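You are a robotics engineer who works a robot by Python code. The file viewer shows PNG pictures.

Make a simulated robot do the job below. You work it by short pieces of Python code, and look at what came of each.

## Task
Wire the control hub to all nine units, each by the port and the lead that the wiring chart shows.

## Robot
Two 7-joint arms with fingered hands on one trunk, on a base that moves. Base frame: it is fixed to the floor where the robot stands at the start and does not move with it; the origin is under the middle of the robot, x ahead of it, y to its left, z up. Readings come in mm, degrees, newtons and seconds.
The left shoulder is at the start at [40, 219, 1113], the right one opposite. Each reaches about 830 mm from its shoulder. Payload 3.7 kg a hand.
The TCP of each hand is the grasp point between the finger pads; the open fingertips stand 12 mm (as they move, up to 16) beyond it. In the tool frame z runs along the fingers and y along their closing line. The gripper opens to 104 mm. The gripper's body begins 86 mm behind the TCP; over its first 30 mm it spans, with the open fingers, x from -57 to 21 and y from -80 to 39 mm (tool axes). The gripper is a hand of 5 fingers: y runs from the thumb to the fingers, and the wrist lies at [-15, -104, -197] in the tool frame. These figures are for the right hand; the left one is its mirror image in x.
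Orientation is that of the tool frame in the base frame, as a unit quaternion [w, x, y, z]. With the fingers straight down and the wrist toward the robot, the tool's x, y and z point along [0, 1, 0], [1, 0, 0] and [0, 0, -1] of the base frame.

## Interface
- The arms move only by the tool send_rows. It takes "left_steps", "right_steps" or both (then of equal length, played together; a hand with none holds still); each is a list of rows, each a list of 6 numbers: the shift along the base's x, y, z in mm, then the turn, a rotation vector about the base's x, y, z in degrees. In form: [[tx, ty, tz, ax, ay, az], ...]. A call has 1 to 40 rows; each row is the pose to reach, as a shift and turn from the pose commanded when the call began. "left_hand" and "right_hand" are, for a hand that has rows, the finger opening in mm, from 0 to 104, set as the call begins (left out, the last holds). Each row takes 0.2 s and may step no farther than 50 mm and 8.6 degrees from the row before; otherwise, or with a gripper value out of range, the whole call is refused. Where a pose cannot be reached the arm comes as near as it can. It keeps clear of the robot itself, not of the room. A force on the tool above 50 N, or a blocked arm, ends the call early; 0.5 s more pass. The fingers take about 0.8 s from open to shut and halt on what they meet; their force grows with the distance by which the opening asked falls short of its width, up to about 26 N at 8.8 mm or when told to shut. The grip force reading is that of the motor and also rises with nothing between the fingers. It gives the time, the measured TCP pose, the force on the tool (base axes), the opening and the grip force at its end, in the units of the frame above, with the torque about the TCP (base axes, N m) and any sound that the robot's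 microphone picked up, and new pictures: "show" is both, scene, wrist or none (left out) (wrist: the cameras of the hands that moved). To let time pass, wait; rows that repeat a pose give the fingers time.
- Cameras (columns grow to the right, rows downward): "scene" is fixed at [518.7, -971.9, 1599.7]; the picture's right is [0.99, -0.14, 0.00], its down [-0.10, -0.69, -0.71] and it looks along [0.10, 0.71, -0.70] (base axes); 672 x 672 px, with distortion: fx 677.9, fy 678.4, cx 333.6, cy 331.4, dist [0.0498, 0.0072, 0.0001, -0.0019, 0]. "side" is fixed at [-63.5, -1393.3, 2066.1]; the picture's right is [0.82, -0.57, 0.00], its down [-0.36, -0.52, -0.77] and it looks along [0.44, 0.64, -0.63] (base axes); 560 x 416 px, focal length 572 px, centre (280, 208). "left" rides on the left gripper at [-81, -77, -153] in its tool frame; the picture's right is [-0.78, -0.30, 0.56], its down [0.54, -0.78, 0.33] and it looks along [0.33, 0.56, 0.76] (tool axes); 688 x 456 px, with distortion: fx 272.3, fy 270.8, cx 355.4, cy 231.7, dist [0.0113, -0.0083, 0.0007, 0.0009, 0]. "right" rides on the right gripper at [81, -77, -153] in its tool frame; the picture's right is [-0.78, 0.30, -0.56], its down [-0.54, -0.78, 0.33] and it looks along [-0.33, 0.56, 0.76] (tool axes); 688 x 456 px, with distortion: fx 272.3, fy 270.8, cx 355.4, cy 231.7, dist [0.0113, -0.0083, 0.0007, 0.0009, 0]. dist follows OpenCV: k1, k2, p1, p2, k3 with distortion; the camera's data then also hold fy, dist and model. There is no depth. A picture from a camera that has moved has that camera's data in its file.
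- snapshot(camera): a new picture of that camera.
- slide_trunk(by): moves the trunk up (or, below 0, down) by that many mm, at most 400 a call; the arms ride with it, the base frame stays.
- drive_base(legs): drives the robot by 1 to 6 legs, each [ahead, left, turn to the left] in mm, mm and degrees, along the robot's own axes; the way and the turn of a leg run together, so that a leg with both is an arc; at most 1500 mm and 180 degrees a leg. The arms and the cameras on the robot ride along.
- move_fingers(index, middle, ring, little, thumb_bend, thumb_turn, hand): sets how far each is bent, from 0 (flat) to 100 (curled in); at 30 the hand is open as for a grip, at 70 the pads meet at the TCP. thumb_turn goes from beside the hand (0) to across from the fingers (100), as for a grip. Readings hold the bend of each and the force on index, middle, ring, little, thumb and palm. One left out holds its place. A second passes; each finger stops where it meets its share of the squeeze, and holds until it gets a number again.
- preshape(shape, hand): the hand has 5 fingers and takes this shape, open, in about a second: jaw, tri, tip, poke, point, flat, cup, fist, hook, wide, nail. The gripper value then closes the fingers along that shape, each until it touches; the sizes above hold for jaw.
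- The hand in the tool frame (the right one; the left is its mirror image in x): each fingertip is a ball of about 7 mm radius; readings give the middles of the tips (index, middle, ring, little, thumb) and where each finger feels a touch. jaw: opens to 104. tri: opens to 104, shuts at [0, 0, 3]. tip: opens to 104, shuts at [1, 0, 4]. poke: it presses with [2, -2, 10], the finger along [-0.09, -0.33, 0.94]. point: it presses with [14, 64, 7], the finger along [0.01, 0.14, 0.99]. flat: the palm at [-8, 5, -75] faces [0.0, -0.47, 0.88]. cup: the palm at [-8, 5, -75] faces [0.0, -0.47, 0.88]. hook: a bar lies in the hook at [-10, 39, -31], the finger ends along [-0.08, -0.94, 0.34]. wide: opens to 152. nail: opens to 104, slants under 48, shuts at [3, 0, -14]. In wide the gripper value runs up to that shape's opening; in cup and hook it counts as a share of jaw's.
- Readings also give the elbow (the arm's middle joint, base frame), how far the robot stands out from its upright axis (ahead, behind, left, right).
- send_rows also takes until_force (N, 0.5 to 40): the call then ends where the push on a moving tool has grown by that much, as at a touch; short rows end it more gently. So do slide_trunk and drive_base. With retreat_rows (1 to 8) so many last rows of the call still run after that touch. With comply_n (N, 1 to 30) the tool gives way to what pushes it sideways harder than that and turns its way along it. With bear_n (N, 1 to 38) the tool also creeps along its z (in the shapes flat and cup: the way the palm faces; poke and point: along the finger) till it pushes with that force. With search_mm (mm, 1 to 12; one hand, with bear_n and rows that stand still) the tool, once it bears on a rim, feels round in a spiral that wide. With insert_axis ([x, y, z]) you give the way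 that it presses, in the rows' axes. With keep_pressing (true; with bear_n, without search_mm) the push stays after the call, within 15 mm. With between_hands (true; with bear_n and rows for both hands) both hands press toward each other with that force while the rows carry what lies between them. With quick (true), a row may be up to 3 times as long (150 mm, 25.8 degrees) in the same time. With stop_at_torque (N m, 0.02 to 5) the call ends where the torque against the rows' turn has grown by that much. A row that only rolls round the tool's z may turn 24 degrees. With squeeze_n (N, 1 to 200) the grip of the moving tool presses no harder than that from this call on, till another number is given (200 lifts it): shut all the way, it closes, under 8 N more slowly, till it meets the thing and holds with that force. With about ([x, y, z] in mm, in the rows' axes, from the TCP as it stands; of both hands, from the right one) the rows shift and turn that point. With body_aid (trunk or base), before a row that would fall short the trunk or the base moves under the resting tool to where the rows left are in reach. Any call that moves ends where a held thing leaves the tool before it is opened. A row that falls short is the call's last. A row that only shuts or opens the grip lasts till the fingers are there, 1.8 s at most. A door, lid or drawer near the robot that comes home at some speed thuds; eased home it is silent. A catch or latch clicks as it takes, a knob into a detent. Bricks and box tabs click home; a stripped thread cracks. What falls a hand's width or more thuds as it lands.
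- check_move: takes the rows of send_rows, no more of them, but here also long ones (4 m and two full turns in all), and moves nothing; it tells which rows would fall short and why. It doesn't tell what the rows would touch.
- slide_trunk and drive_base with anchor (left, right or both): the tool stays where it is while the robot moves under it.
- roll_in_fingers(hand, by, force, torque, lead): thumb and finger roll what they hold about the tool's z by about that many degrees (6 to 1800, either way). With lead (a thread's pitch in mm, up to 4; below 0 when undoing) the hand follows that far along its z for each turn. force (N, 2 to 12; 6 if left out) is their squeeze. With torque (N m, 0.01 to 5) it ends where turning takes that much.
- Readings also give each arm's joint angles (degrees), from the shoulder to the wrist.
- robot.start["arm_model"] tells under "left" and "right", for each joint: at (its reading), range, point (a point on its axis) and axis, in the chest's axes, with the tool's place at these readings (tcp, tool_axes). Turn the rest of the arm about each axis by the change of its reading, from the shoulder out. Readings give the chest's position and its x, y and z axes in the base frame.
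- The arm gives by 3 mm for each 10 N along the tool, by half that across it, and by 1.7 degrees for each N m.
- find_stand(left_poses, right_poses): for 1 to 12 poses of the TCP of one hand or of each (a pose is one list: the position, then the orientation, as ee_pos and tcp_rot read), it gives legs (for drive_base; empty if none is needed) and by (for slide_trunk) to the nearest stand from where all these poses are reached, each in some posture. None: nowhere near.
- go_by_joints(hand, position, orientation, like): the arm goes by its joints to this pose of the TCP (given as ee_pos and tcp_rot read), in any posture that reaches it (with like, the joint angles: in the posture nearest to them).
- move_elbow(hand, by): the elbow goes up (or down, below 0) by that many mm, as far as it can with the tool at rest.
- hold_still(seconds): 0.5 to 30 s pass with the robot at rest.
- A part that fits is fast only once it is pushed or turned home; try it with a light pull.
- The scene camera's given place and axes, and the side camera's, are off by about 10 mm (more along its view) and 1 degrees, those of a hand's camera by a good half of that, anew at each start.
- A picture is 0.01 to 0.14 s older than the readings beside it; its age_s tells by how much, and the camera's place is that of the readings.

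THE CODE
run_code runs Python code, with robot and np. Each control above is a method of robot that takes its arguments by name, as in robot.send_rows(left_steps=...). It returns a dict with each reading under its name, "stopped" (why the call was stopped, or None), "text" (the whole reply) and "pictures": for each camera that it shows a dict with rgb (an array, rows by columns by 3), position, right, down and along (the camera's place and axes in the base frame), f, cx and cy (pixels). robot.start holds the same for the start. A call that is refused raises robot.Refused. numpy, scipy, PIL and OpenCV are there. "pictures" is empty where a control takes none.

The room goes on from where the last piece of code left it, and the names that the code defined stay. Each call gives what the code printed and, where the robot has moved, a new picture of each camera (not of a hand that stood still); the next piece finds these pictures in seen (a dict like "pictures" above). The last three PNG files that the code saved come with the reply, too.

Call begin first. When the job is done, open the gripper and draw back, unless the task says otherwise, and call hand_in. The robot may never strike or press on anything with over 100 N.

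Request:
begin()

```text
The code runs in /workdir/runs/start0.
time: 0.0
left_ee_pos: [553.2, 135.1, 1081.7]
left_tcp_rot: [-0.001, 0.707, 0.707, 0.0]
left_force: [-0.4, -0.1, 0.0]
left_torque: [-0.01, 0.0, 0.03]
left_width: 103.8
left_grip_force: 0.0
left_shape: jaw
left_bend: [30.0, 30.0, 30.0, 30.0, 30.0, 97.0]
left_finger forces: [0.0, 0.0, 0.1, 0.1, 0.0, 0.1]
left_fingertips: [[-5.3, 57.8, 2.9], [10.9, 59.5, 3.7], [28.0, 59.4, 0.3], [43.1, 56.9, -18.5], [0.9, -58.5, 1.6]]
left_joint angles: [86.1, 27.7, -51.4, 94.1, 54.2, -105.9, 48.7]
left_elbow: [327.1, 353.8, 1106.7]
right_ee_pos: [414.2, -265.8, 1052.4]
right_tcp_rot: [-0.002, 0.707, 0.707, 0.001]
right_force: [-0.9, -0.1, 0.0]
right_torque: [-0.02, -0.03, 0.01]
right_width: 103.8
right_grip_force: 0.0
right_shape: jaw
right_bend: [30.0, 30.0, 30.0, 30.0, 30.0, 97.0]
right_finger forces: [0.1, 0.1, 0.0, 0.0, 0.0, 0.1]
right_fingertips: [[6.2, 58.0, 3.2], [-11.6, 59.1, 4.1], [-28.1, 59.2, -0.5], [-42.4, 57.4, -19.1], [0.0, -58.5, 2.0]]
right_joint angles: [-5.2, 133.6, 16.5, 127.3, 98.8, -45.5, 56.4]
right_elbow: [80.3, -446.6, 1331.1]
trunk travel left (down, up): [-350.0, 121.0]
robot x, y, heading: [1.5, -3.9, -0.2]
stands out: [629.0, 374.0, 430.0, 524.0]
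chest position: [1.0, -1.3, 1112.5]
chest axes: [[1.0, 0.0, -0.0016], [0.0, 1.0, 0.0006], [0.0016, -0.0006, 1.0]]
at 0 s; pictures: scene, right, left, side
```

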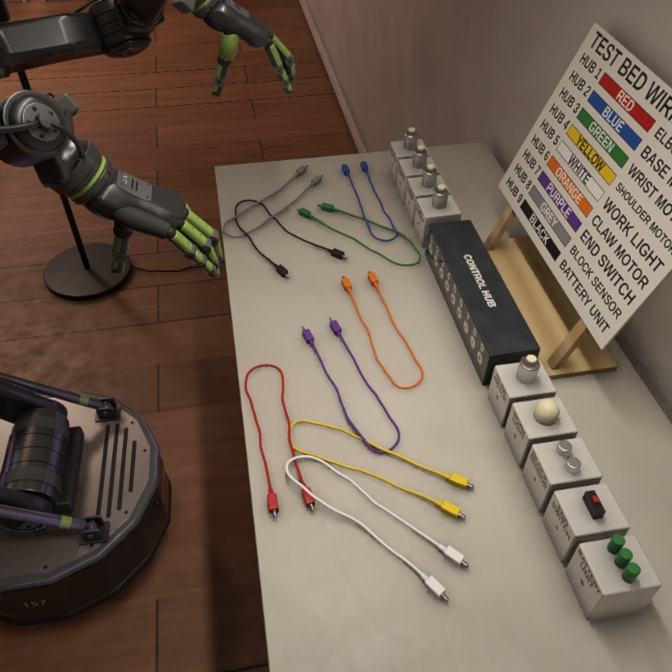

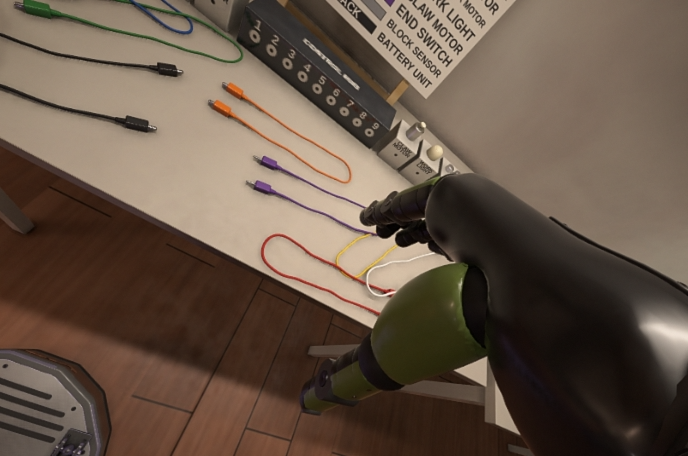

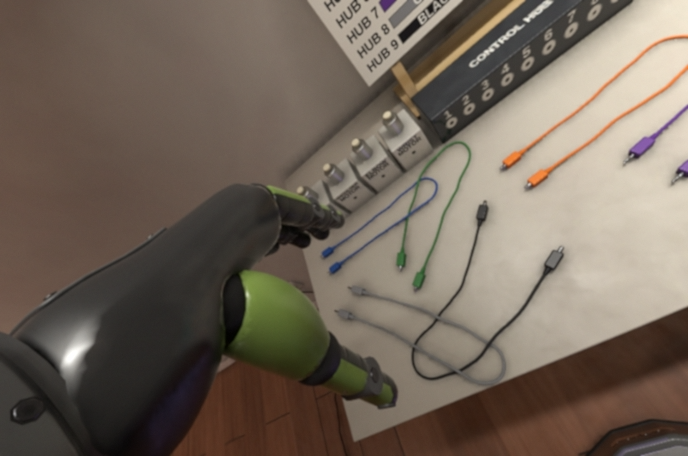

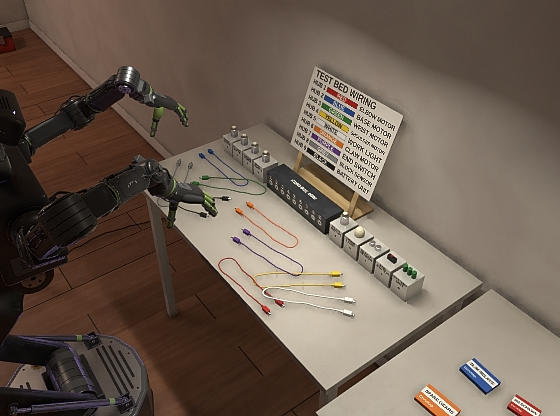

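```python
import numpy as np, cv2, json, os
from PIL import Image
print(robot.start.keys())
for k,p in robot.start['pictures'].items():
    print(k,{a:(b if a!='rgb' else b.shape) for a,b in p.items()})
print(json.dumps(robot.start['arm_model']))
def save(name,rgb,box=None,s=1):
    im=Image.fromarray(np.asarray(rgb).astype(np.uint8))
    if box: im=im.crop(box)
    if s!=1: im=im.resize((int(im.width*s),int(im.height*s)),Image.LANCZOS)
    im.save(name)
P0=robot.start['pictures']
save('a.png',P0['side']['rgb'],(200,50,440,320),4)
save('b.png',P0['scene']['rgb'],(200,100,672,672),2)
print(os.getcwd())
```

```text
dict_keys(['stopped', 'text', 'time', 'left_ee_pos', 'left_tcp_rot', 'left_force', 'left_torque', 'left_width', 'left_grip_force', 'left_shape', 'left_bend', 'left_finger forces', 'left_fingertips', 'left_joint angles', 'left_elbow', 'right_ee_pos', 'right_tcp_rot', 'right_force', 'right_torque', 'right_width', 'right_grip_force', 'right_shape', 'right_bend', 'right_finger forces', 'right_fingertips', 'right_joint angles', 'right_elbow', 'trunk travel left (down, up)', 'robot x, y, heading', 'stands out', 'chest position', 'chest axes', 'pictures', 'arm_model'])
scene {'position': array([ 518.7, -971.9, 1599.7]), 'right': array([ 0.9904, -0.1383,  0.    ]), 'down': array([-0.0969, -0.6939, -0.7135]), 'along': array([ 0.0987,  0.7066, -0.7007]), 'f': 677.9, 'cx': 333.6, 'cy': 331.4, 'fy': 678.4, 'dist': array([ 0.0498,  0.0072,  0.0001, -0.0019,  0.    ]), 'model': 'radial', 'age_s': 0.108, 'rgb': (672, 672, 3)}
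right {'position': array([ 338.1, -184. , 1205.5]), 'right': array([ 0.2983, -0.7763,  0.5554]), 'down': array([-0.7763, -0.5359, -0.332 ]), 'along': array([ 0.5553, -0.3322, -0.7625]), 'f': 272.3, 'cx': 355.4, 'cy': 231.7, 'fy': 270.8, 'dist': array([ 0.0113, -0.0083,  0.0007,  0.0009,  0.    ]), 'model': 'radial', 'age_s': 0.028, 'rgb': (456, 688, 3)}
left {'position': array([ 475.2,   52.3, 1236.4]), 'right': array([-0.2963, -0.7754, -0.5576]), 'down': array([-0.7769,  0.5353, -0.3316]), 'along': array([ 0.5557,  0.3349, -0.761 ]), 'f': 272.3, 'cx': 355.4, 'cy': 231.7, 'fy': 270.8, 'dist': array([ 0.0113, -0.0083,  0.0007,  0.0009,  0.    ]), 'model': 'radial', 'age_s': 0.044, 'rgb': (456, 688, 3)}
side {'position': array([  -63.5, -1393.3,  2066.1]), 'right': array([ 0.8228, -0.5684,  0.    ]), 'down': array([-0.3597, -0.5207, -0.7743]), 'along': array([ 0.4401,  0.637 , -0.6328]), 'f': 571.5, 'cx': 280.0, 'cy': 208.0, 'age_s': 0.091, 'rgb': (416, 560, 3)}
{"left": {"at": [86.06, 27.74, -51.41, 94.08, 54.23, -105.86, 48.74], "range": [[-66.0, 170.0], [-23.0, 147.0], [-147.0, 147.0], [2.0, 144.0], [-164.0, 164.0], [-115.0, 115.0], [-172.0, 172.0]], "point": [[38.2, 151.3, 0.6], [38.2, 219.9, 0.5], [122.3, 264.1, -5.2], [326.5, 353.7, -6.5], [376.6, 294.2, 49.5], [444.5, 150.3, 169.2], [477.7, 150.3, 125.4]], "axis": [[0.0, -1.0, 0.0006], [0.0671, 0.0006, 0.9977], [-0.8831, -0.4655, 0.0597], [0.2373, -0.5526, -0.799], [-0.3409, 0.7228, -0.6012], [-0.5994, -0.6597, -0.4533], [-0.6035, 0.0005, 0.7974]], "slides": [false, false, false, false, false, false, false], "tcp": [549.3, 135.2, -27.8], "tool_axes": [[0.0, 1.0, -0.0007], [1.0, 0.0, 0.0021], [0.0021, -0.0007, -1.0]]}, "right": {"at": [-5.19, 133.58, 16.51, 127.26, 98.79, -45.54, 56.4], "range": [[-66.0, 170.0], [-23.0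, 147.0], [-147.0, 147.0], [2.0, 144.0], [-164.0, 164.0], [-115.0, 115.0], [-172.0, 172.0]], "point": [[38.2, -149.9, 0.7], [38.2, -218.4, 0.8], [44.1, -287.3, 66.2], [77.1, -444.2, 221.1], [159.0, -397.6, 203.5], [305.9, -279.3, 139.6], [339.0, -279.3, 95.8]], "axis": [[0.0, -1.0, 0.0006], [-0.996, 0.0001, 0.0888], [0.0612, -0.724, 0.6871], [-0.2214, 0.6613, 0.7167], [0.7375, 0.5943, -0.3206], [0.6643, -0.5533, 0.5026], [0.6032, -0.0003, -0.7976]], "slides": [false, false, false, false, false, false, false], "tcp": [410.6, -264.4, -57.4], "tool_axes": [[0.0, 1.0, -0.0003], [1.0, 0.0, 0.0017], [0.0017, -0.0003, -1.0]]}}
/workdir/runs/start0
at 0 s; pictures: a.png, b.png
```

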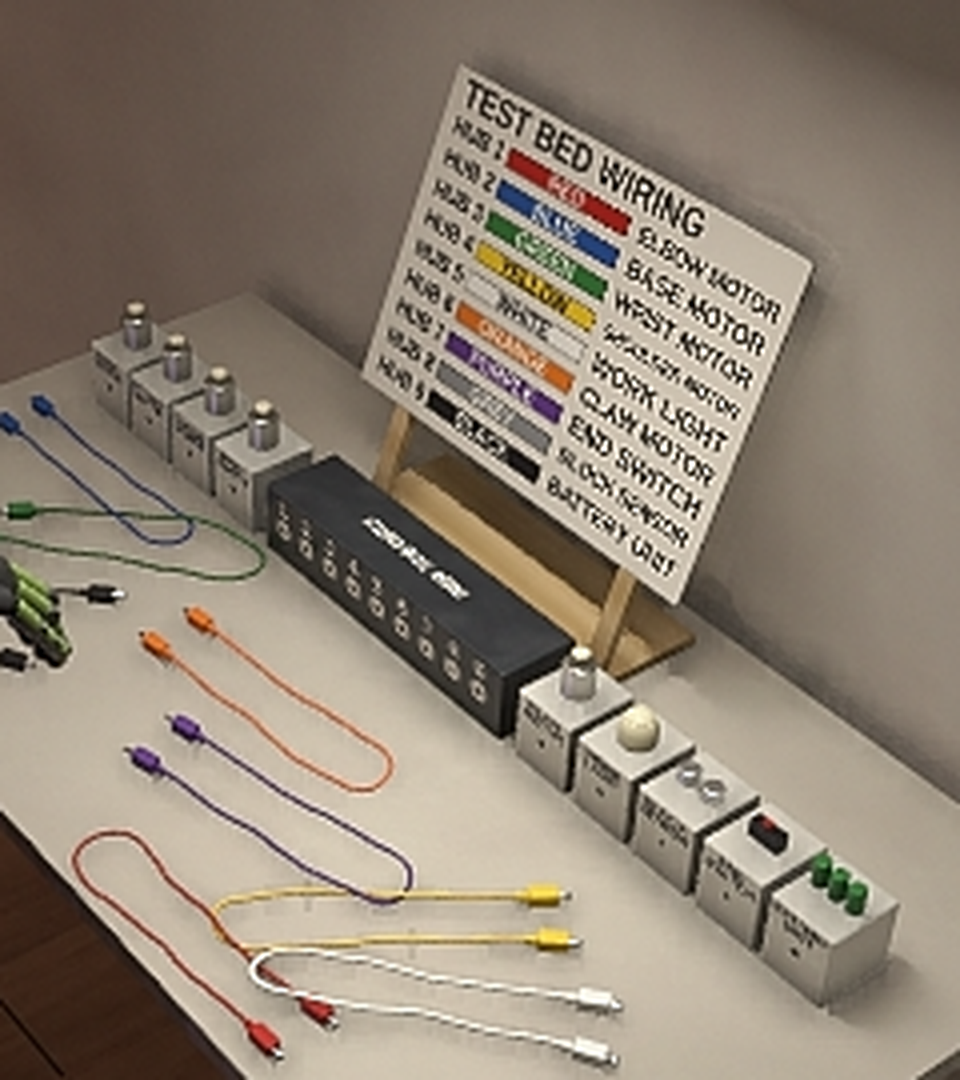

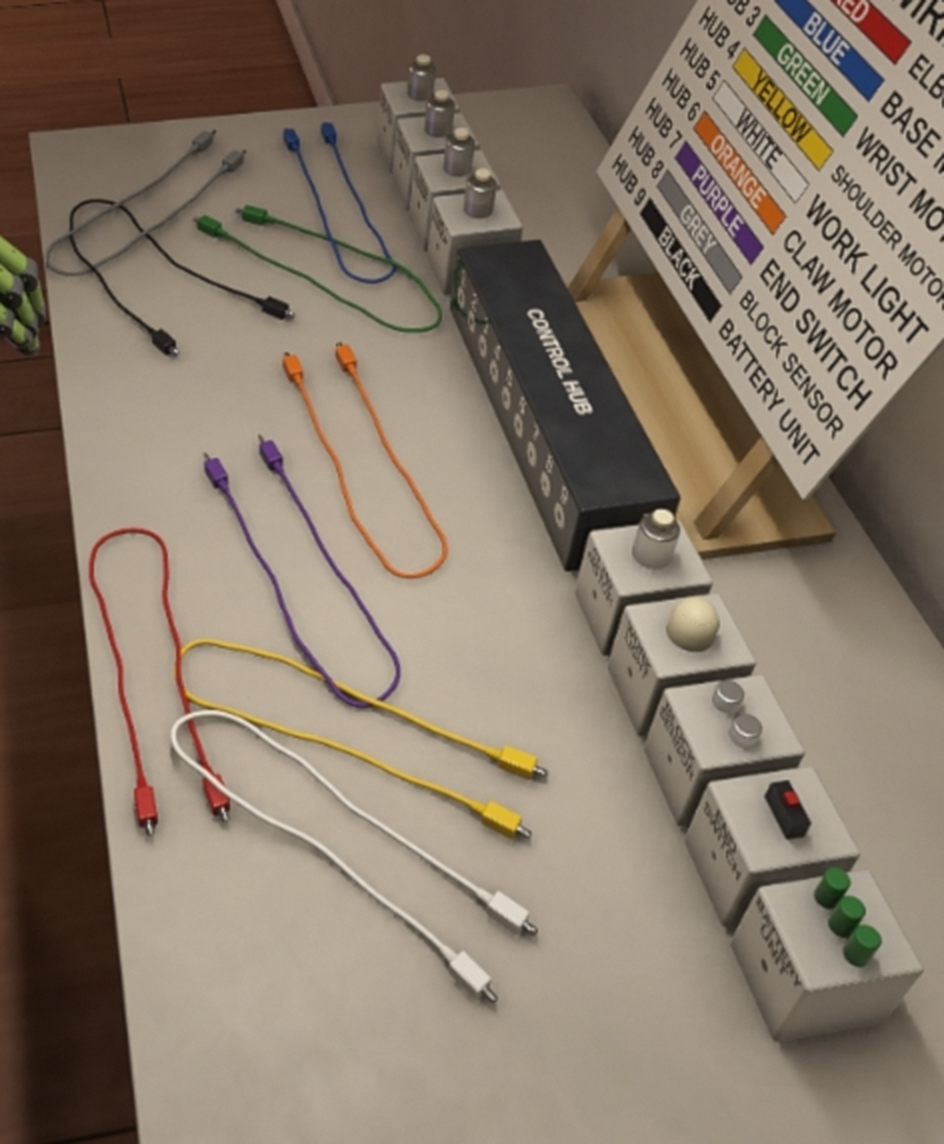

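```python
from scipy.spatial.transform import Rotation as Rot
from scipy.optimize import least_squares
np.set_printoptions(precision=1,suppress=True,linewidth=160)
def Kof(c):
    return np.array([[c['f'],0,c['cx']],[0,c.get('fy',c['f']),c['cy']],[0,0,1.]]), np.array(c.get('dist',np.zeros(5)),float)
def Rc(c):
    M=np.array([c['right'],c['down'],c['along']],float).T
    u,s,vt=np.linalg.svd(M); return u@vt
def ray(c,uv):
    K,d=Kof(c)
    p=cv2.undistortPoints(np.array(uv,float).reshape(-1,1,2),K,d).reshape(-1,2)
    v=np.c_[p,np.ones(len(p))]@Rc(c).T
    v/=np.linalg.norm(v,axis=1)[:,None]
    return v[0] if np.ndim(uv)==1 else v
def proj(c,X):
    K,d=Kof(c); X=np.array(X,float)
    Y=(X.reshape(-1,3)-c['position'])@Rc(c)
    p,_=cv2.projectPoints(Y,np.zeros(3),np.zeros(3),K,d)
    p=p.reshape(-1,2)
    return p[0] if X.ndim==1 else p
def onz(c,uv,z):
    v=ray(c,uv); o=np.array(c['position'])
    if v.ndim==1: return o+v*(z-o[2])/v[2]
    return o+v*((z-o[2])/v[:,2])[:,None]
def tri(obs):
    A=np.zeros((3,3));b=np.zeros(3)
    for c,uv in obs:
        v=ray(c,uv);M=np.eye(3)-np.outer(v,v);A+=M;b+=M@c['position']
    X=np.linalg.solve(A,b)
    return X,[np.round(proj(c,X)-uv,1) for c,uv in obs]
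S,R_,L_,D=P0['scene'],P0['right'],P0['left'],P0['side']
pts={'or1':[(S,(347,284)),(R_,(221,108)),(L_,(538,178)),(D,(238.5,211.5))],
'or2':[(S,(373,279)),(R_,(234,90)),(L_,(513,159)),(D,(250,205))],
'pu1':[(S,(308,336)),(R_,(263,187)),(D,(236.5,240))],
'pu2':[(S,(336,327)),(R_,(268,162)),(L_,(642,147)),(D,(246,232))],
'bk1':[(S,(282,270)),(R_,(137,124)),(L_,(554,259))],
'bk2':[(S,(338,253)),(R_,(167,69)),(L_,(483,212))],
'h1':[(S,(430,249)),(R_,(255,37)),(L_,(451,121)),(D,(270.5,182))],
'h9':[(S,(480,357)),(R_,(369,133)),(D,(319.5,222.5))],
'corner':[(S,(215,166)),(L_,(355,440))]}
for k,o in pts.items(): print(k,*tri(o))
```

```text
or1 [676.1 -59.9 812.3] [array([ 3.3, -1. ]), array([3.8, 3.1]), array([-0.6,  2. ]), array([-1.9, -0.5])]
or2 [725.2 -53.9 813.8] [array([ 3.7, -1.2]), array([3.7, 3.2]), array([-0.6,  1.8]), array([-2.2, -0.3])]
pu1 [ 594.2 -179.   809.1] [array([ 4.5, -0.7]), array([1.6, 1.9]), array([-2.3,  0.1])]
pu2 [ 641.1 -165.3  811.5] [array([ 3.3, -1.1]), array([3.2, 2.7]), array([-2. ,  2.1]), array([-1.9, -0.2])]
bk1 [562.7  -6.9 817.2] [array([ 2.2, -2.2]), array([2.9, 2.6]), array([1.2, 3.6])]
bk2 [669.1  26.1 819.6] [array([ 1.4, -2.3]), array([2.4, 2.5]), array([0.6, 2.5])]
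h1 [835.7 -20.5 845. ] [array([ 4. , -1.7]), array([2.4, 1.3]), array([1.2, 2.3]), array([-1.8,  0. ])]
h9 [ 848.3 -290.9  838. ] [array([ 4.1, -0.3]), array([0.6, 0.6]), array([-1.9,  0.4])]
corner [452.1 359.1 818.9] [array([ 3.4, -0.4]), array([1.7, 5.9])]
at 0 s; pictures: none, as the robot has not moved
```

```python
save('a.png',P0['side']['rgb'],(0,40,300,416),3)
last=robot.start
def upd(r):
    global last
    last=r; return r
for sh in ['tip','nail','tri']:
    r=upd(robot.preshape(shape=sh,hand='right'))
    print(sh,r['right_width'],r['right_bend'],r['right_fingertips'])
    for w in [48,30,16]:
        r=upd(robot.send_rows(right_steps=[[0]*6]*2,right_hand=w,show='wrist'))
        print('  ',w,r['right_width'],r['right_bend'],r['right_fingertips'])
    globals()['pic_'+sh]=r['pictures']['right']
print(r['text'])
save('b.png',np.vstack([pic_tip['rgb'],pic_nail['rgb'],pic_tri['rgb']]))
```

```text
tip 103.1 [31.0, 90.0, 92.0, 92.0, 30.0, 97.0] [[1.2, 58.9, 3.0], [-8.6, -3.2, -42.5], [-24.3, -7.7, -50.3], [-37.5, -7.5, -56.4], [0.0, -58.5, 2.0]]
   48 48.1 [51.0, 93.0, 95.0, 96.0, 52.0, 100.0] [[-0.4, 31.2, 3.4], [-8.5, -4.2, -46.7], [-25.5, -7.5, -54.4], [-36.3, -8.5, -61.7], [0.2, -32.4, 2.9]]
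   30 28.8 [58.0, 93.0, 95.0, 96.0, 59.0, 100.0] [[0.3, 22.6, 4.2], [-8.5, -4.2, -46.7], [-25.5, -7.5, -54.4], [-36.7, -7.6, -61.2], [-0.3, -22.9, 3.2]]
   16 13.2 [64.0, 93.0, 95.0, 96.0, 65.0, 100.0] [[0.7, 14.0, 4.7], [-8.5, -4.2, -46.7], [-25.5, -7.5, -54.4], [-36.1, -8.2, -62.1], [0.5, -15.5, 3.1]]
nail 92.1 [32.0, 93.0, 95.0, 96.0, 34.0, 100.0] [[-0.3, 57.5, 2.0], [-9.2, -3.4, -47.1], [-25.5, -7.5, -54.4], [-36.1, -8.2, -62.1], [1.7, -57.8, 2.0]]
   48 47.5 [60.0, 93.0, 95.0, 96.0, 39.0, 100.0] [[0.5, 31.6, -13.3], [-10.2, -3.1, -47.4], [-25.5, -7.5, -54.4], [-36.8, -7.6, -62.0], [0.8, -31.3, -13.7]]
   30 30.3 [71.0, 93.0, 95.0, 96.0, 50.0, 100.0] [[2.0, 22.0, -14.4], [-10.2, -3.1, -47.4], [-25.5, -7.5, -54.4], [-35.8, -8.2, -62.6], [1.6, -23.6, -15.3]]
   16 16.5 [73.0, 93.0, 95.0, 96.0, 50.0, 100.0] [[3.1, 15.7, -13.8], [-10.2, -3.1, -47.4], [-25.1, -7.3, -55.9], [-36.8, -8.2, -61.5], [2.0, -15.7, -15.6]]
tri 99.8 [32.0, 34.0, 95.0, 96.0, 31.0, 97.0] [[8.2, 54.8, 4.4], [-8.6, 52.6, 4.8], [-25.1, -7.3, -55.9], [-36.8, -8.2, -61.5], [0.9, -57.9, 2.1]]
   48 47.2 [51.0, 52.0, 95.0, 96.0, 52.0, 100.0] [[8.0, 30.6, 4.0], [-8.0, 30.9, 4.0], [-25.1, -7.3, -55.9], [-36.8, -8.2, -61.5], [-0.1, -31.8, 2.9]]
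   30 31.0 [59.0, 59.0, 95.0, 96.0, 58.0, 100.0] [[7.9, 22.2, 3.8], [-9.0, 22.4, 2.7], [-25.1, -7.3, -55.9], [-35.7, -7.8, -61.4], [-0.3, -21.3, 3.3]]
   16 13.8 [64.0, 64.0, 95.0, 96.0, 65.0, 100.0] [[8.4, 15.0, 4.0], [-8.7, 15.2, 4.1], [-25.3, -6.7, -55.6], [-36.7, -8.4, -62.1], [-0.2, -14.3, 3.2]]
time: 16.6
left_ee_pos: [553.5, 135.6, 1081.6]
left_tcp_rot: [-0.001, 0.707, 0.707, 0.001]
left_force: [-0.6, -0.9, 0.2]
left_mean force: [-0.22, 0.02, 0.01]
left_torque: [-0.01, 0.01, 0.0]
left_width: 103.8
left_grip_force: 0.1
left_shape: jaw
left_bend: [30.0, 30.0, 30.0, 30.0, 30.0, 97.0]
left_finger forces: [0.0, 0.1, 0.1, 0.0, 0.0, 0.0]
left_fingertips: [[-5.3, 57.8, 2.9], [10.9, 59.5, 3.7], [28.0, 59.4, 0.3], [43.1, 56.9, -18.5], [0.9, -58.5, 1.6]]
left_joint angles: [86.1, 27.8, -51.4, 94.0, 54.3, -105.8, 48.6]
left_elbow: [329.9, 351.6, 1103.6]
right_ee_pos: [412.8, -264.8, 1053.7]
right_tcp_rot: [-0.002, 0.707, 0.707, 0.001]
right_force: [0.5, -0.2, 0.0]
right_mean force: [-0.03, 0.11, 0.22]
right_torque: [-0.03, 0.0, 0.03]
right_width: 13.8
right_grip_force: 0.1
right_shape: tri
right_bend: [64.0, 64.0, 95.0, 96.0, 65.0, 100.0]
right_finger forces: [0.1, 0.0, 0.0, 0.1, 0.0, 0.0]
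right_fingertips: [[8.4, 15.0, 4.0], [-8.7, 15.2, 4.1], [-25.3, -6.7, -55.6], [-36.7, -8.4, -62.1], [-0.2, -14.3, 3.2]]
right_joint angles: [-5.0, 133.6, 16.7, 127.3, 99.2, -45.7, 56.3]
right_elbow: [80.2, -443.9, 1333.7]
right joints allow a turn about the tool's z of: [110.0, -180.0]
trunk travel left (down, up): [-350.0, 121.0]
robot x, y, heading: [1.5, -3.9, -0.2]
stands out: [629.0, 374.0, 430.0, 524.0]
chest position: [0.9, -1.3, 1112.5]
chest axes: [[1.0, 0.0, -0.0016], [0.0, 1.0, 0.0006], [0.0016, -0.0006, 1.0]]
at 17 s; pictures: scene, right, side, a.png, b.png
```

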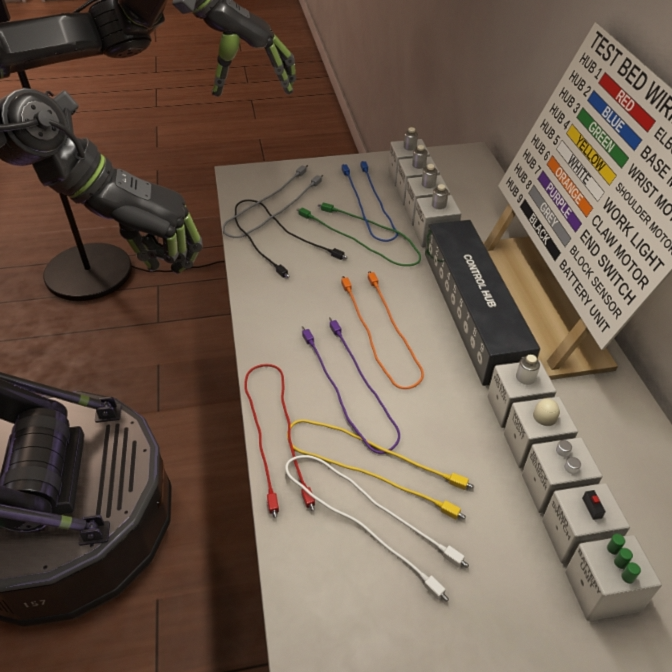

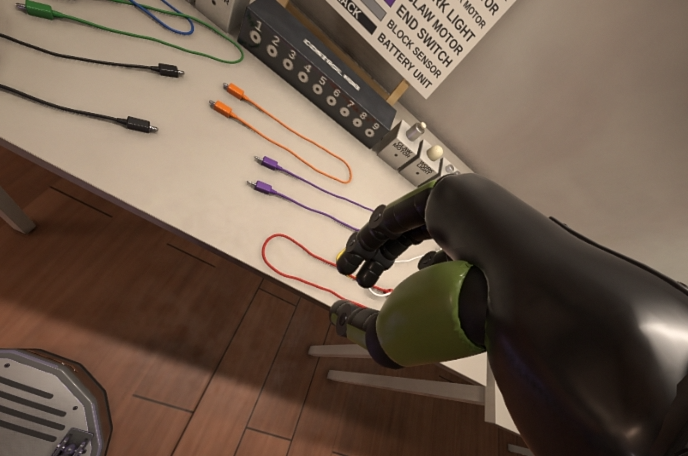

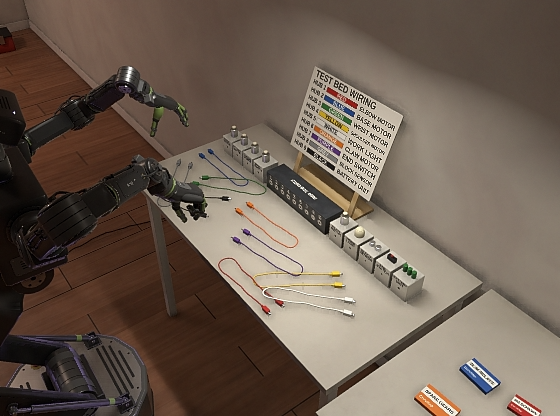

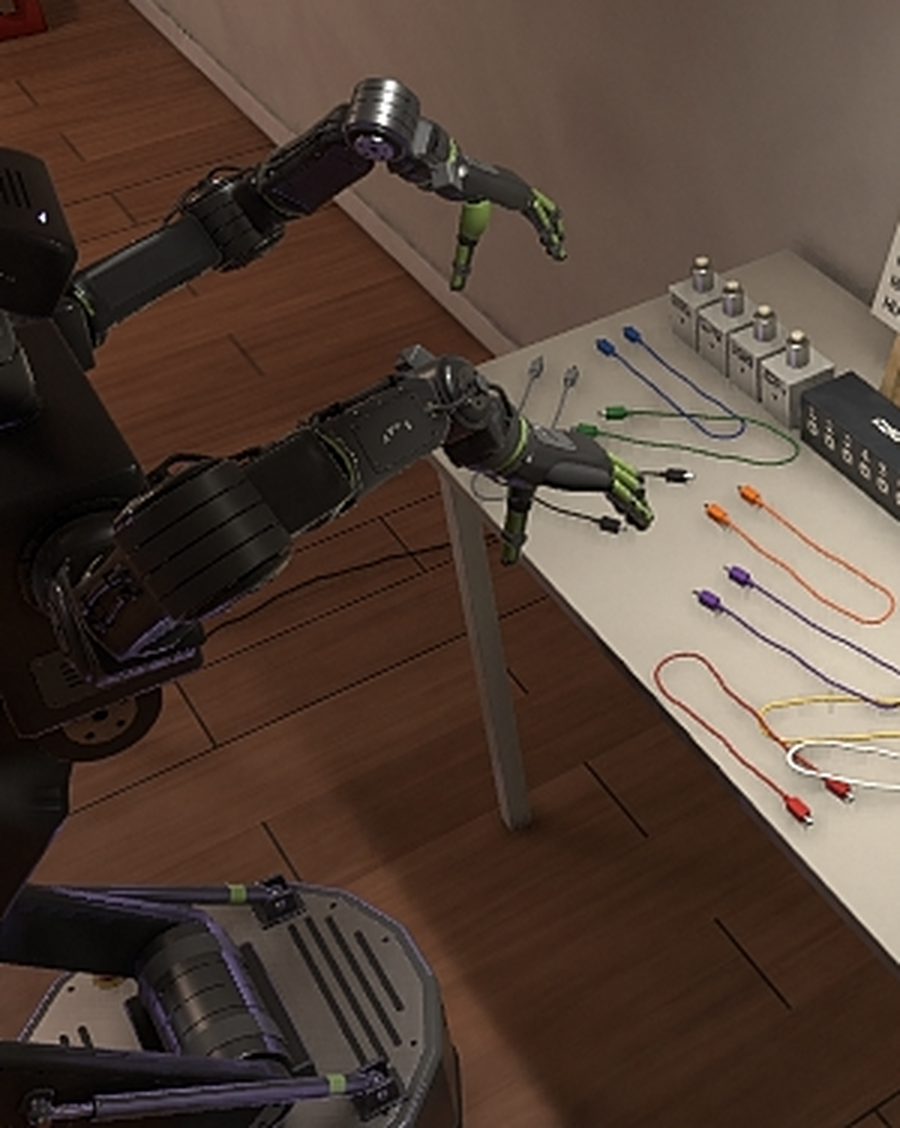

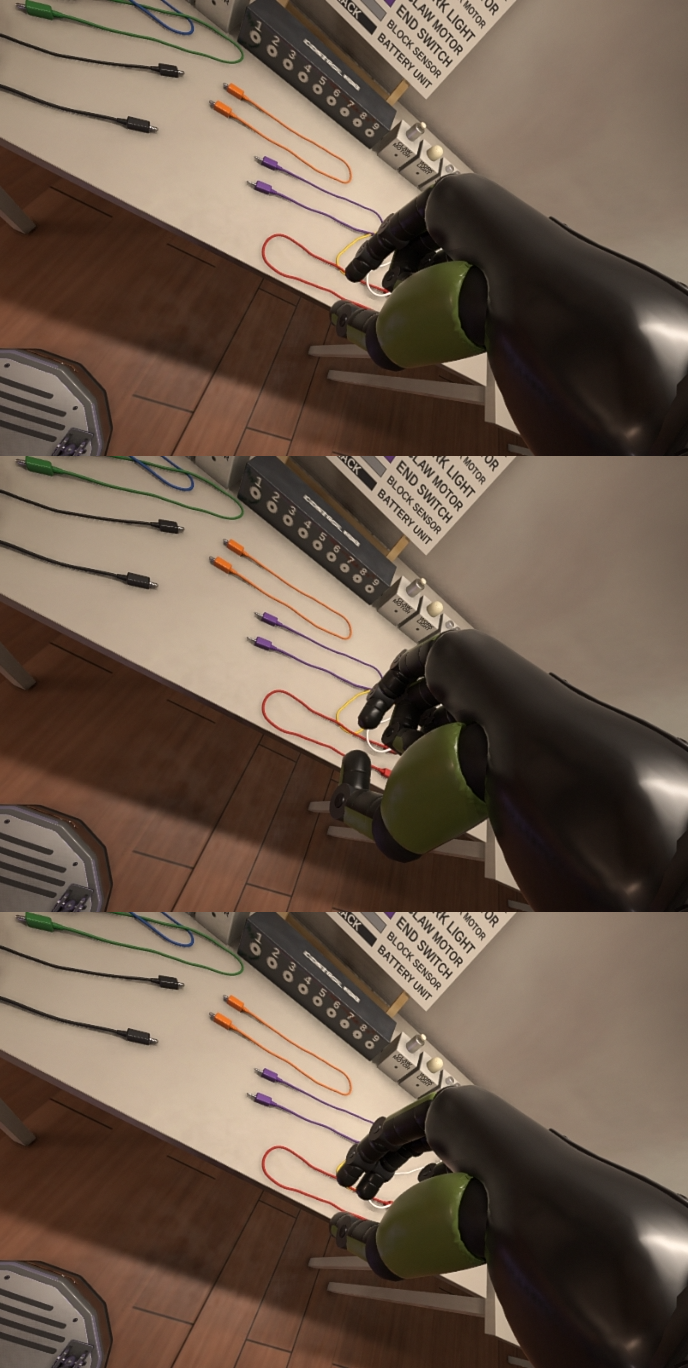

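```python
AM=robot.start['arm_model']
def q2R(q): return Rot.from_quat([q[1],q[2],q[3],q[0]]).as_matrix()
def R2q(R):
    q=Rot.from_matrix(R).as_quat(); return [float(q[3]),float(q[0]),float(q[1]),float(q[2])]
def rv(v): return Rot.from_rotvec(np.radians(v)).as_matrix()
def Rz(a): return rv([0,0,a])
def Ry(a): return rv([0,a,0])
def Rx(a): return rv([a,0,0])
def rvec(R): return np.degrees(Rot.from_matrix(R).as_rotvec())
RD=np.array([[0,1,0],[1,0,0],[0,0,-1.]]).T
def pose(h,r=None):
    r=r or last
    return np.array(r[h+'_ee_pos'],float), q2R(r[h+'_tcp_rot'])
def chest(r=None):
    r=r or last
    M=np.array(r['chest axes']).T; u,s,vt=np.linalg.svd(M)
    return np.array(r['chest position'],float),u@vt
def fkc(h,q):
    m=AM[h]; R=np.eye(3); t=np.zeros(3); pts=[];axs=[]
    for i in range(7):
        a=np.array(m['axis'][i]);a=a/np.linalg.norm(a);p=np.array(m['point'][i])
        pts.append(R@p+t);axs.append(R@a)
        Ri=Rot.from_rotvec(a*np.radians(q[i]-m['at'][i])).as_matrix()
        t=R@(p-Ri@p)+t; R=R@Ri
    T=np.array(m['tool_axes']).T
    return R@np.array(m['tcp'])+t, R@T, np.array(pts), np.array(axs)
def fk(h,q,ch=None):
    cp,cR=ch or chest()
    p,R,pts,axs=fkc(h,q)
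    return cR@p+cp,cR@R,pts@cR.T+cp,axs@cR.T
def ik(h,p,R,q0,ch=None,n=100,center=0.0):
    q=np.array(q0,float); rg=np.array(AM[h]['range'])
    for it in range(n):
        pp,RR,pts,axs=fk(h,q,ch)
        e=np.r_[(p-pp)/300,Rot.from_matrix(R@RR.T).as_rotvec()]
        J=np.vstack([np.cross(axs,pp-pts).T/300,axs.T])
        Ji=J.T@np.linalg.inv(J@J.T+1e-3*np.eye(6))
        dq=Ji@e
        if center:
            u=(q-rg.mean(1))/((rg[:,1]-rg[:,0])/2)
            dq+=(np.eye(7)-np.linalg.pinv(J)@J)@(-center*u**3)
        m=np.abs(dq).max()
        if m>0.25: dq*=0.25/m
        q=np.clip(q+np.degrees(dq),rg[:,0]+2,rg[:,1]-2)
        if np.abs(dq).max()<2e-4: break
    pp,RR,pts,axs=fk(h,q,ch)
    return q,np.linalg.norm(p-pp),np.linalg.norm(rvec(R@RR.T)),pts
def mkrows(h,way,step=35,astep=7.5):
    p0,R0=pose(h); rows=[]; pa,Ra=p0,R0
    for p,R in way:
        p=pa if p is None else np.array(p,float); R=Ra if R is None else R
        w=rvec(R@Ra.T)
        n=max(1,int(np.ceil(max(np.linalg.norm(p-pa)/step,np.linalg.norm(w)/astep))))
        for i in range(1,n+1):
            rows.append((pa+(p-pa)*i/n, rv(w*i/n)@Ra))
        pa,Ra=p,R
    return rows
def relrows(rows,p0,R0):
    out=[];prev=np.zeros(3)
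    for p,R in rows:
        w=rvec(R@R0.T); a=np.linalg.norm(w)
        if a>1e-6:
            w2=w*(a-360)/a
            if np.linalg.norm(w2-prev)<np.linalg.norm(w-prev): w=w2
        prev=w
        out.append([float(x) for x in np.r_[p-p0,w]])
    return out
def brief(h,r=None):
    r=r or last
    print(h,'t=%.0f'%r['time'],'pos',r[h+'_ee_pos'],'F',r[h+'_force'],'w',r[h+'_width'],'gf',r[h+'_grip_force'],'q',r[h+'_joint angles'],'elb',r[h+'_elbow'],'stop',r['stopped'])
def extra(r):
    keys=set(k for k in robot.start.keys())
    for l in r['text'].split('\n'):
        k=l.split(':')[0]
        if k not in keys and 'mean force' not in k and 'joints allow' not in k and not l.startswith('at '): print('   >>',l)
def go(h,way,step=35,astep=7.5,w=None,hold=1,quiet=False,**kw):
    rows=mkrows(h,way,step,astep); rows+= [rows[-1]]*hold
    p0,R0=pose(h)
    while rows:
        chunk,rows=rows[:40],rows[40:]
        a={h+'_steps':relrows(chunk,p0,R0)}
        if w is not None: a[h+'_hand']=w; w=None
        r=upd(robot.send_rows(**a,**kw)); extra(r)
        if r['stopped']: break
        p0,R0=chunk[-1]
    if not quiet: brief(h)
    return r
def chk(h,way):
    rows=mkrows(h,way,60,12); p0,R0=pose(h)
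    if len(rows)>40: rows=[rows[int(i)] for i in np.linspace(0,len(rows)-1,40)]
    r=robot.check_move(**{h+'_steps':relrows(rows,p0,R0)})
    print(r['text']); return r
def snap(cam):
    r=robot.snapshot(camera=cam); return r['pictures'][cam]
def topview(c,z=808,x0=420,x1=960,y0=-780,y1=400,s=1.0):
    xs=np.arange(x1,x0,-1/s); ys=np.arange(y1,y0,-1/s)
    X,Y=np.meshgrid(xs,ys,indexing='ij')
    Pw=np.c_[X.ravel(),Y.ravel(),np.full(X.size,z)]
    Yc=(Pw-c['position'])@Rc(c); K,d=Kof(c)
    x=Yc[:,0]/Yc[:,2];y=Yc[:,1]/Yc[:,2];r2=x*x+y*y;k=1+d[0]*r2+d[1]*r2*r2
    u=K[0,0]*(x*k+2*d[2]*x*y+d[3]*(r2+2*x*x))+K[0,2]; v=K[1,1]*(y*k+d[2]*(r2+2*y*y)+2*d[3]*x*y)+K[1,2]
    bad=(Yc[:,2]<1)|(r2>4); u[bad]=-10
    im=cv2.remap(np.ascontiguousarray(c['rgb']),u.reshape(X.shape).astype(np.float32),v.reshape(X.shape).astype(np.float32),cv2.INTER_CUBIC)
    return im
def grid(im,x0=420,x1=960,y0=-780,y1=400,s=1.0,st=100):
    im=im.copy(); o=im.copy()
    for x in range(int(np.ceil(x0/st))*st,int(x1),st):
        v=int(round((x1-x)*s)); cv2.line(o,(0,v),(im.shape[1],v),(0,255,255),1); cv2.putText(im,str(x),(2,v-2),0,0.4,(0,0,255),1);cv2.putText(o,str(x),(2,v-2),0,0.4,(0,0,255),1)
    for y in range(int(np.ceil(y0/st))*st,int(y1),st):
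        u=int(round((y1-y)*s)); cv2.line(o,(u,0),(u,im.shape[0]),(0,255,255),1); cv2.putText(im,str(y),(u+2,im.shape[0]-4),0,0.4,(0,0,255),1);cv2.putText(o,str(y),(u+2,im.shape[0]-4),0,0.4,(0,0,255),1)
    return cv2.addWeighted(im,0.7,o,0.3,0)
save('a.png',grid(topview(S,812,s=1.3),s=1.3))
print(fk('right',last['right_joint angles'])[0],pose('right')[0])
print(fk('left',last['left_joint angles'])[0],pose('left')[0])
```

```text
[ 410.5 -264.5 1055.7] [ 412.8 -264.8 1053.7]
[ 550.4  134.4 1084.2] [ 553.5  135.6 1081.6]
at 17 s; pictures: a.png
```

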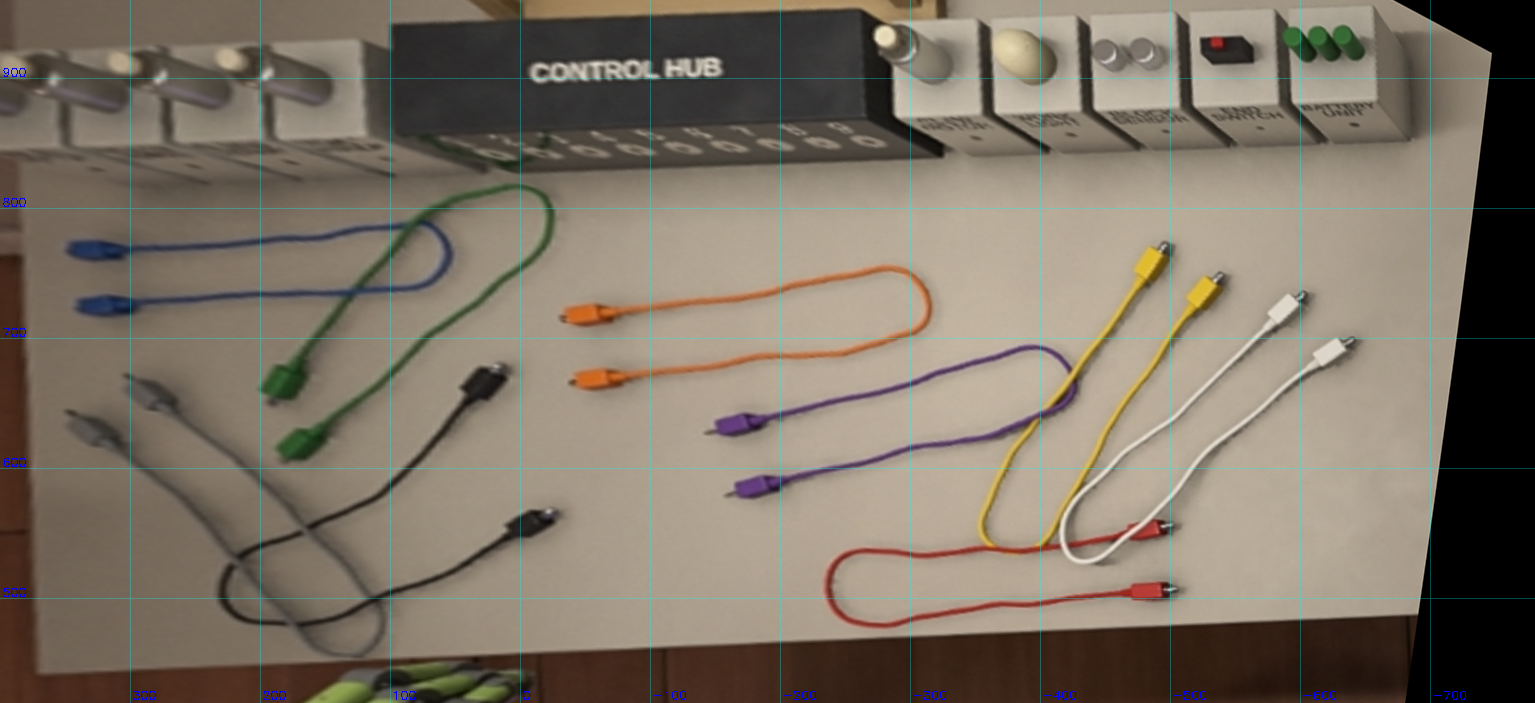

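```python
print('leg L',onz(D,(172,315),0), onz(R_,(26,228),0))
print('leg R',onz(R_,(310,351),0),onz(R_,(329,375),0))
print('table corner R',onz(D,(325,390),810),onz(D,(483,280),810))
for z in (200,250,300):
    print(z,'base',onz(S,(165,470),z),onz(S,(100,392),z),onz(S,(60,590),z),onz(R_,(103,400),z),onz(R_,(30,352),z),onz(D,(146,385),z),onz(D,(100,336),z))
# try IK of insertion poses for some base places
def chAt(x,y,z=1112.5,yaw=0): return np.array([x,y,z]),Rz(yaw)
RA={'right':Rz(-90)@RD,'left':Rz(90)@RD}   # index side toward +x
RB={'right':Rz(90)@RD,'left':Rz(-90)@RD}   # little finger side toward +x
print(RA['right'],RB['right'])
rng=np.random.default_rng(0)
def bestik(h,p,R,ch,n=8):
    rg=np.array(AM[h]['range']);best=[]
    for i in range(n):
        q0=rg[:,0]+(rg[:,1]-rg[:,0])*rng.uniform(.2,.8,7)
        q,e,ea,pts=ik(h,p,R,q0,ch,n=80,center=0.05)
        if e<2 and ea<1: best.append((np.min(np.minimum(q-rg[:,0],rg[:,1]-q)),q,pts[3]))
    best.sort(key=lambda t:-t[0]); return best
for name,RR in (('A',RA),('B',RB)):
  for tilt in (0,25):
    for y in (100,-100,-300,-500):
        b=bestik('right',np.array([815,y,842]),Ry(-tilt)@RR['right'],chAt(280,0,1150),4)
        print(name,tilt,y,[(round(m),np.round(q),np.round(e)) for m,q,e in b[:1]])
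```

```text
leg L [513.7 325.3   0. ] [509.9 337.1   0. ]
leg R [ 536.3 -711.9    0. ] [ 480.4 -840.     0. ]
table corner R [ 494.  -784.2  810. ] [1118.1 -757.8  810. ]
200 base [244.6  21.1 200. ] [ 63.6 296.7 200. ] [  41.4 -247.   200. ] [ 200.5 -146.4  200. ] [242.9  47.2 200. ] [226.9 -90.9 200. ] [168.9 225.6 200. ]
250 base [254.3 -14.3 250. ] [ 79.9 251.4 250. ] [  58.5 -272.9  250. ] [ 207.3 -148.2  250. ] [247.7  35.7 250. ] [ 219.1 -125.8  250. ] [162.7 182.2 250. ]
300 base [264.1 -49.8 300. ] [ 96.1 206.1 300. ] [  75.5 -298.8  300. ] [ 214.2 -150.1  300. ] [252.4  24.2 300. ] [ 211.3 -160.7  300. ] [156.4 138.8 300. ]
[[ 1.  0.  0.]
 [ 0. -1.  0.]
 [ 0.  0. -1.]] [[-1.  0.  0.]
 [ 0.  1.  0.]
 [ 0.  0. -1.]]
A 0 100 []
A 0 -100 [(14, array([  89.,    3., -113.,   62.,  -99.,  101.,  -31.]), array([ 636., -217., 1139.]))]
A 0 -300 [(14, array([  85.,   34., -103.,   79.,   64., -101.,  137.]), array([ 589., -382., 1123.]))]
A 0 -500 [(17, array([  43.,   14.,   14.,   69.,  146.,   98., -120.]), array([ 541., -301.,  939.]))]
A 25 100 []
A 25 -100 [(4, array([  28.,  -19.,  -21.,   85.,  -52., -106.,  105.]), array([ 474., -109.,  896.]))]
A 25 -300 [(19, array([  80.,   44., -102.,  100., -138.,   96.,  -19.]), array([ 557., -423., 1105.]))]
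A 25 -500 [(32, array([ 28.,  10.,  23.,  91., -26., -83.,  68.]), array([ 481., -281.,  885.]))]
B 0 100 []
B 0 -100 [(51, array([ 73.,  31., -81.,  70., 108., -64., -61.]), array([ 587., -367., 1071.]))]
B 0 -300 [(39, array([ 74.,  47., -83.,  57., -59.,  76.,  92.]), array([ 543., -435., 1091.]))]
B 0 -500 []
B 25 100 [(33, array([ 61.,  10., -71.,  80.,  57., -53., -35.]), array([ 597., -257., 1003.]))]
B 25 -100 [(50, array([ 66.,  42., -79.,  94.,  82., -43., -52.]), array([ 546., -418., 1055.]))]
B 25 -300 [(60, array([ 61.,  62., -72.,  84., -67.,  51.,  87.]), array([ 468., -488., 1076.]))]
B 25 -500 [(37, array([ 64.,  59., -67.,  39., -54.,  78.,  51.]), array([ 485., -480., 1080.]))]
at 17 s; pictures: none, as the robot has not moved
```

```python
print(tri([(S,(499,186)),(D,(290.5,144)),(L_,(368,86))]))
print(tri([(S,(603,348)),(D,(369.5,201)),(R_,(428,98))]))
print(tri([(S,(596,23)),(D,(315,66))]))
print('motor top',tri([(S,(529.5,360)),(D,(345.5,213)),(R_,(422,124))]))
print('hub top corners',tri([(S,(428,224)),(D,(267,171)),(R_,(243,6)),(L_,(411,99))]),tri([(S,(493,366)),(D,(325.5,219)),(R_,(388,130))]))
r=upd(robot.preshape(shape='tip',hand='left'))
r=upd(robot.preshape(shape='tip',hand='right'))
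r=upd(robot.drive_base(legs=[[200,-120,2]]))
extra(r);print(r['robot x, y, heading'],r['stopped'],r['chest position']);brief('left');brief('right')
V=[]  # views for calibration
def keep(h):
    c=snap(h); c['tcp']=pose(h); c['hand']=h; c['base']=last['robot x, y, heading']; V.append(c); return c
keep('left');keep('right')
```

```text
(array([976.9,  55.9, 914.4]), [array([ 4. , -0.9]), array([-1.8, -0.2]), array([2.1, 0.5])])
(array([ 993.2, -363.4,  912.2]), [array([ 5. , -0.7]), array([-1.9, -0.1]), array([-0.1,  1.6])])
(array([1060.7,   28.5, 1207. ]), [array([ 2.3, -2.3]), array([-0.7,  1.1])])
motor top (array([ 886.7, -368.7,  912.4]), [array([ 6.4, -2.6]), array([-2.2,  0.7]), array([0.2, 2. ])])
hub top corners (array([843.5,   9.8, 887. ]), [array([ 8.6, -5.9]), array([-1.4, -3.3]), array([ 7.7, -4.8]), array([15.4, 18. ])]) (array([ 855.1, -320.2,  864.1]), [array([ 4.1, -7.6]), array([-0.4,  1.8]), array([-0.2,  3.4])])
[204.1, -113.8, 2.0] None [206.2, -117.6, 1112.3]
left t=21 pos [753.0, 36.5, 1082.1] F [0.2, -0.6, -0.4] w 97.6 gf 0.1 q [86.1, 27.7, -51.4, 94.0, 54.3, -106.0, 48.7] elb [518.8, 248.0, 1105.8] stop None
right t=21 pos [625.1, -367.2, 1053.3] F [0.5, 0.0, 0.4] w 101.9 gf 0.1 q [-5.0, 133.6, 16.7, 127.3, 99.2, -45.8, 56.3] elb [295.4, -557.8, 1332.0] stop None
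at 21 s; pictures: scene, right, left, side
```

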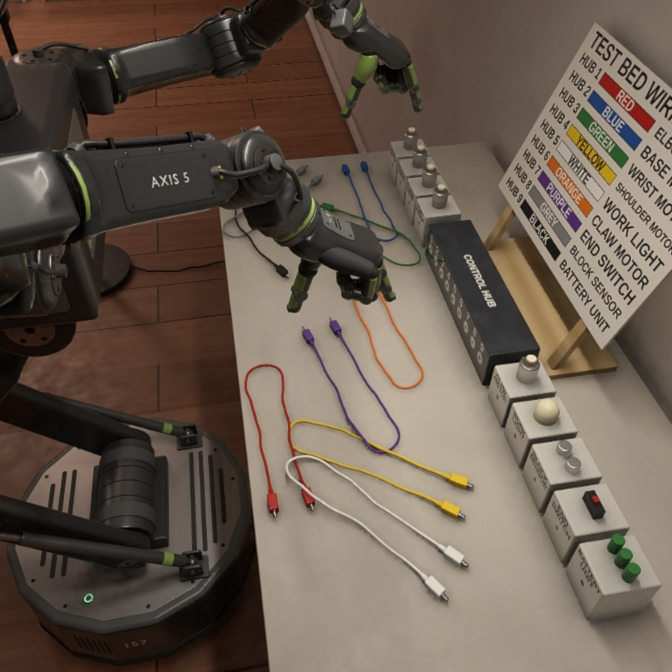

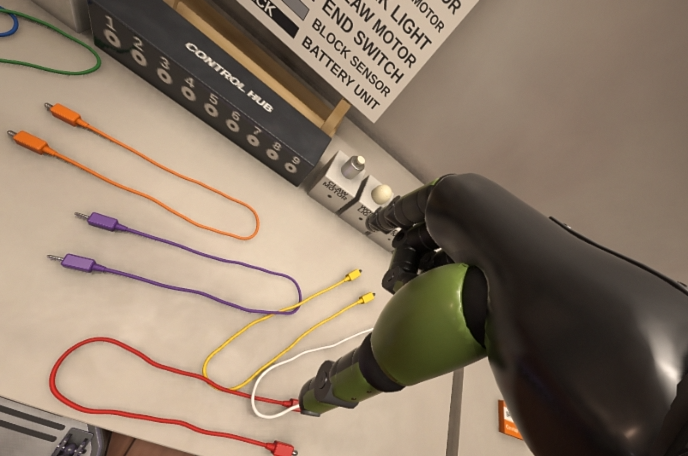

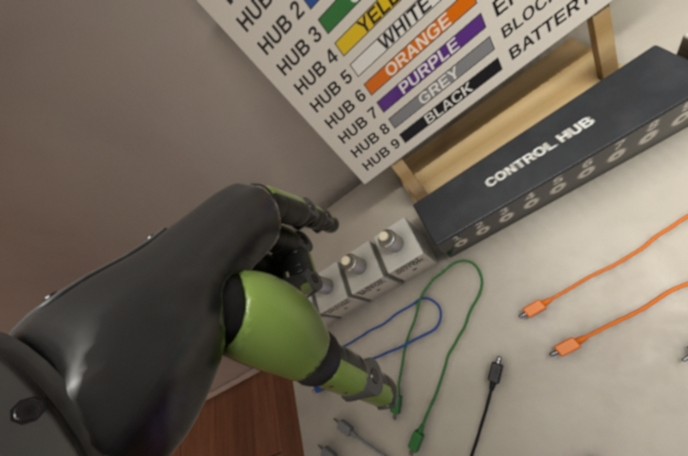

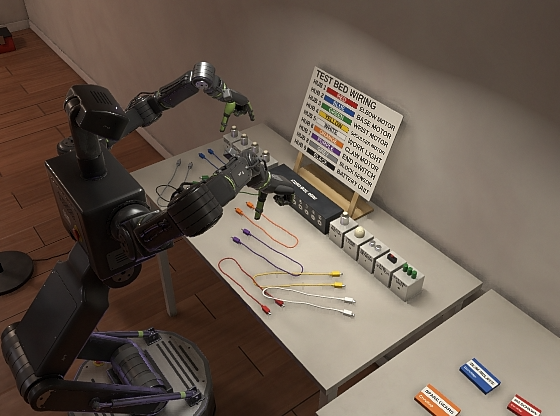

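```python
r=go('left',[((640,160,1100),None)])
keep('left')
YAW=2.0
def OB(h,tilt=25,yaw=None): return Rz(YAW if yaw is None else yaw)@Ry(-tilt)@RB[h]
def OA(h,tilt=0,yaw=None): return Rz(YAW if yaw is None else yaw)@Ry(-tilt)@RA[h]
way=[((700,-250,980),OB('right',30))]
chk('right',way)
```

```text
left t=25 pos [638.2, 161.8, 1099.5] F [-0.1, 0.0, 0.4] w 97.6 gf 0.0 q [90.4, 59.0, -51.0, 116.6, 76.6, -103.6, 49.7] elb [402.5, 378.3, 1127.3] stop None
every row is in reach
right fingertips at the last pose, as now bent (base frame): [[699.0, -194.0, 977.0], [684.0, -256.0, 1025.0], [694.0, -258.0, 1040.0], [700.0, -259.0, 1052.0], [702.0, -311.0, 978.0]]
at 25 s; pictures: scene, left, side
```

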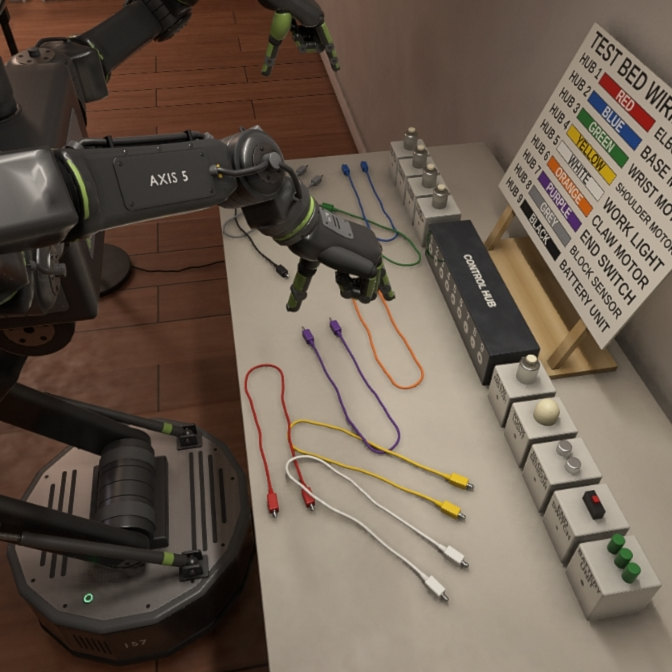

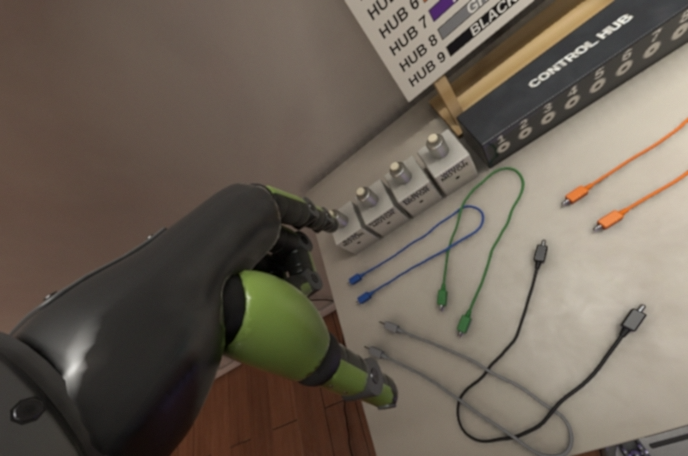

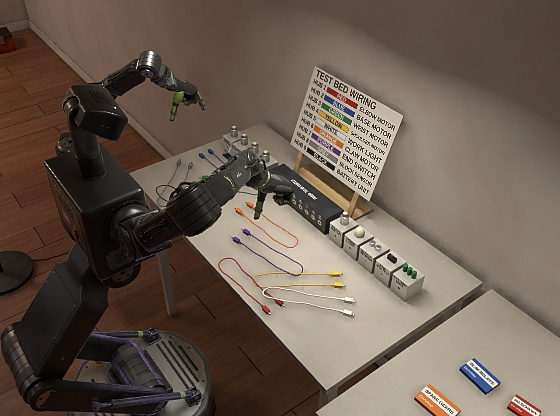

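```python
r=go('right',way,w=16,hold=2)
c1=keep('right')
r=go('right',[((770,-230,900),OB('right',35))],hold=2)
c2=keep('right')
save('a.png',c1['rgb'],s=1.5)
save('b.png',c2['rgb'],s=2)
```

```text
right t=31 pos [697.5, -252.2, 979.6] F [-0.2, -0.6, 1.2] w 16.3 gf 0.0 q [-51.0, 127.0, 49.8, 113.9, 116.9, -29.1, -55.9] elb [425.7, -573.6, 1231.4] stop None
right t=32 pos [770.2, -228.3, 904.2] F [0.1, 0.0, -0.5] w 16.4 gf 0.0 q [-65.9, 137.6, 48.9, 100.3, 118.5, -15.3, -66.1] elb [482.9, -530.2, 1201.2] stop None
at 32 s; pictures: scene, right, side, a.png, b.png
```

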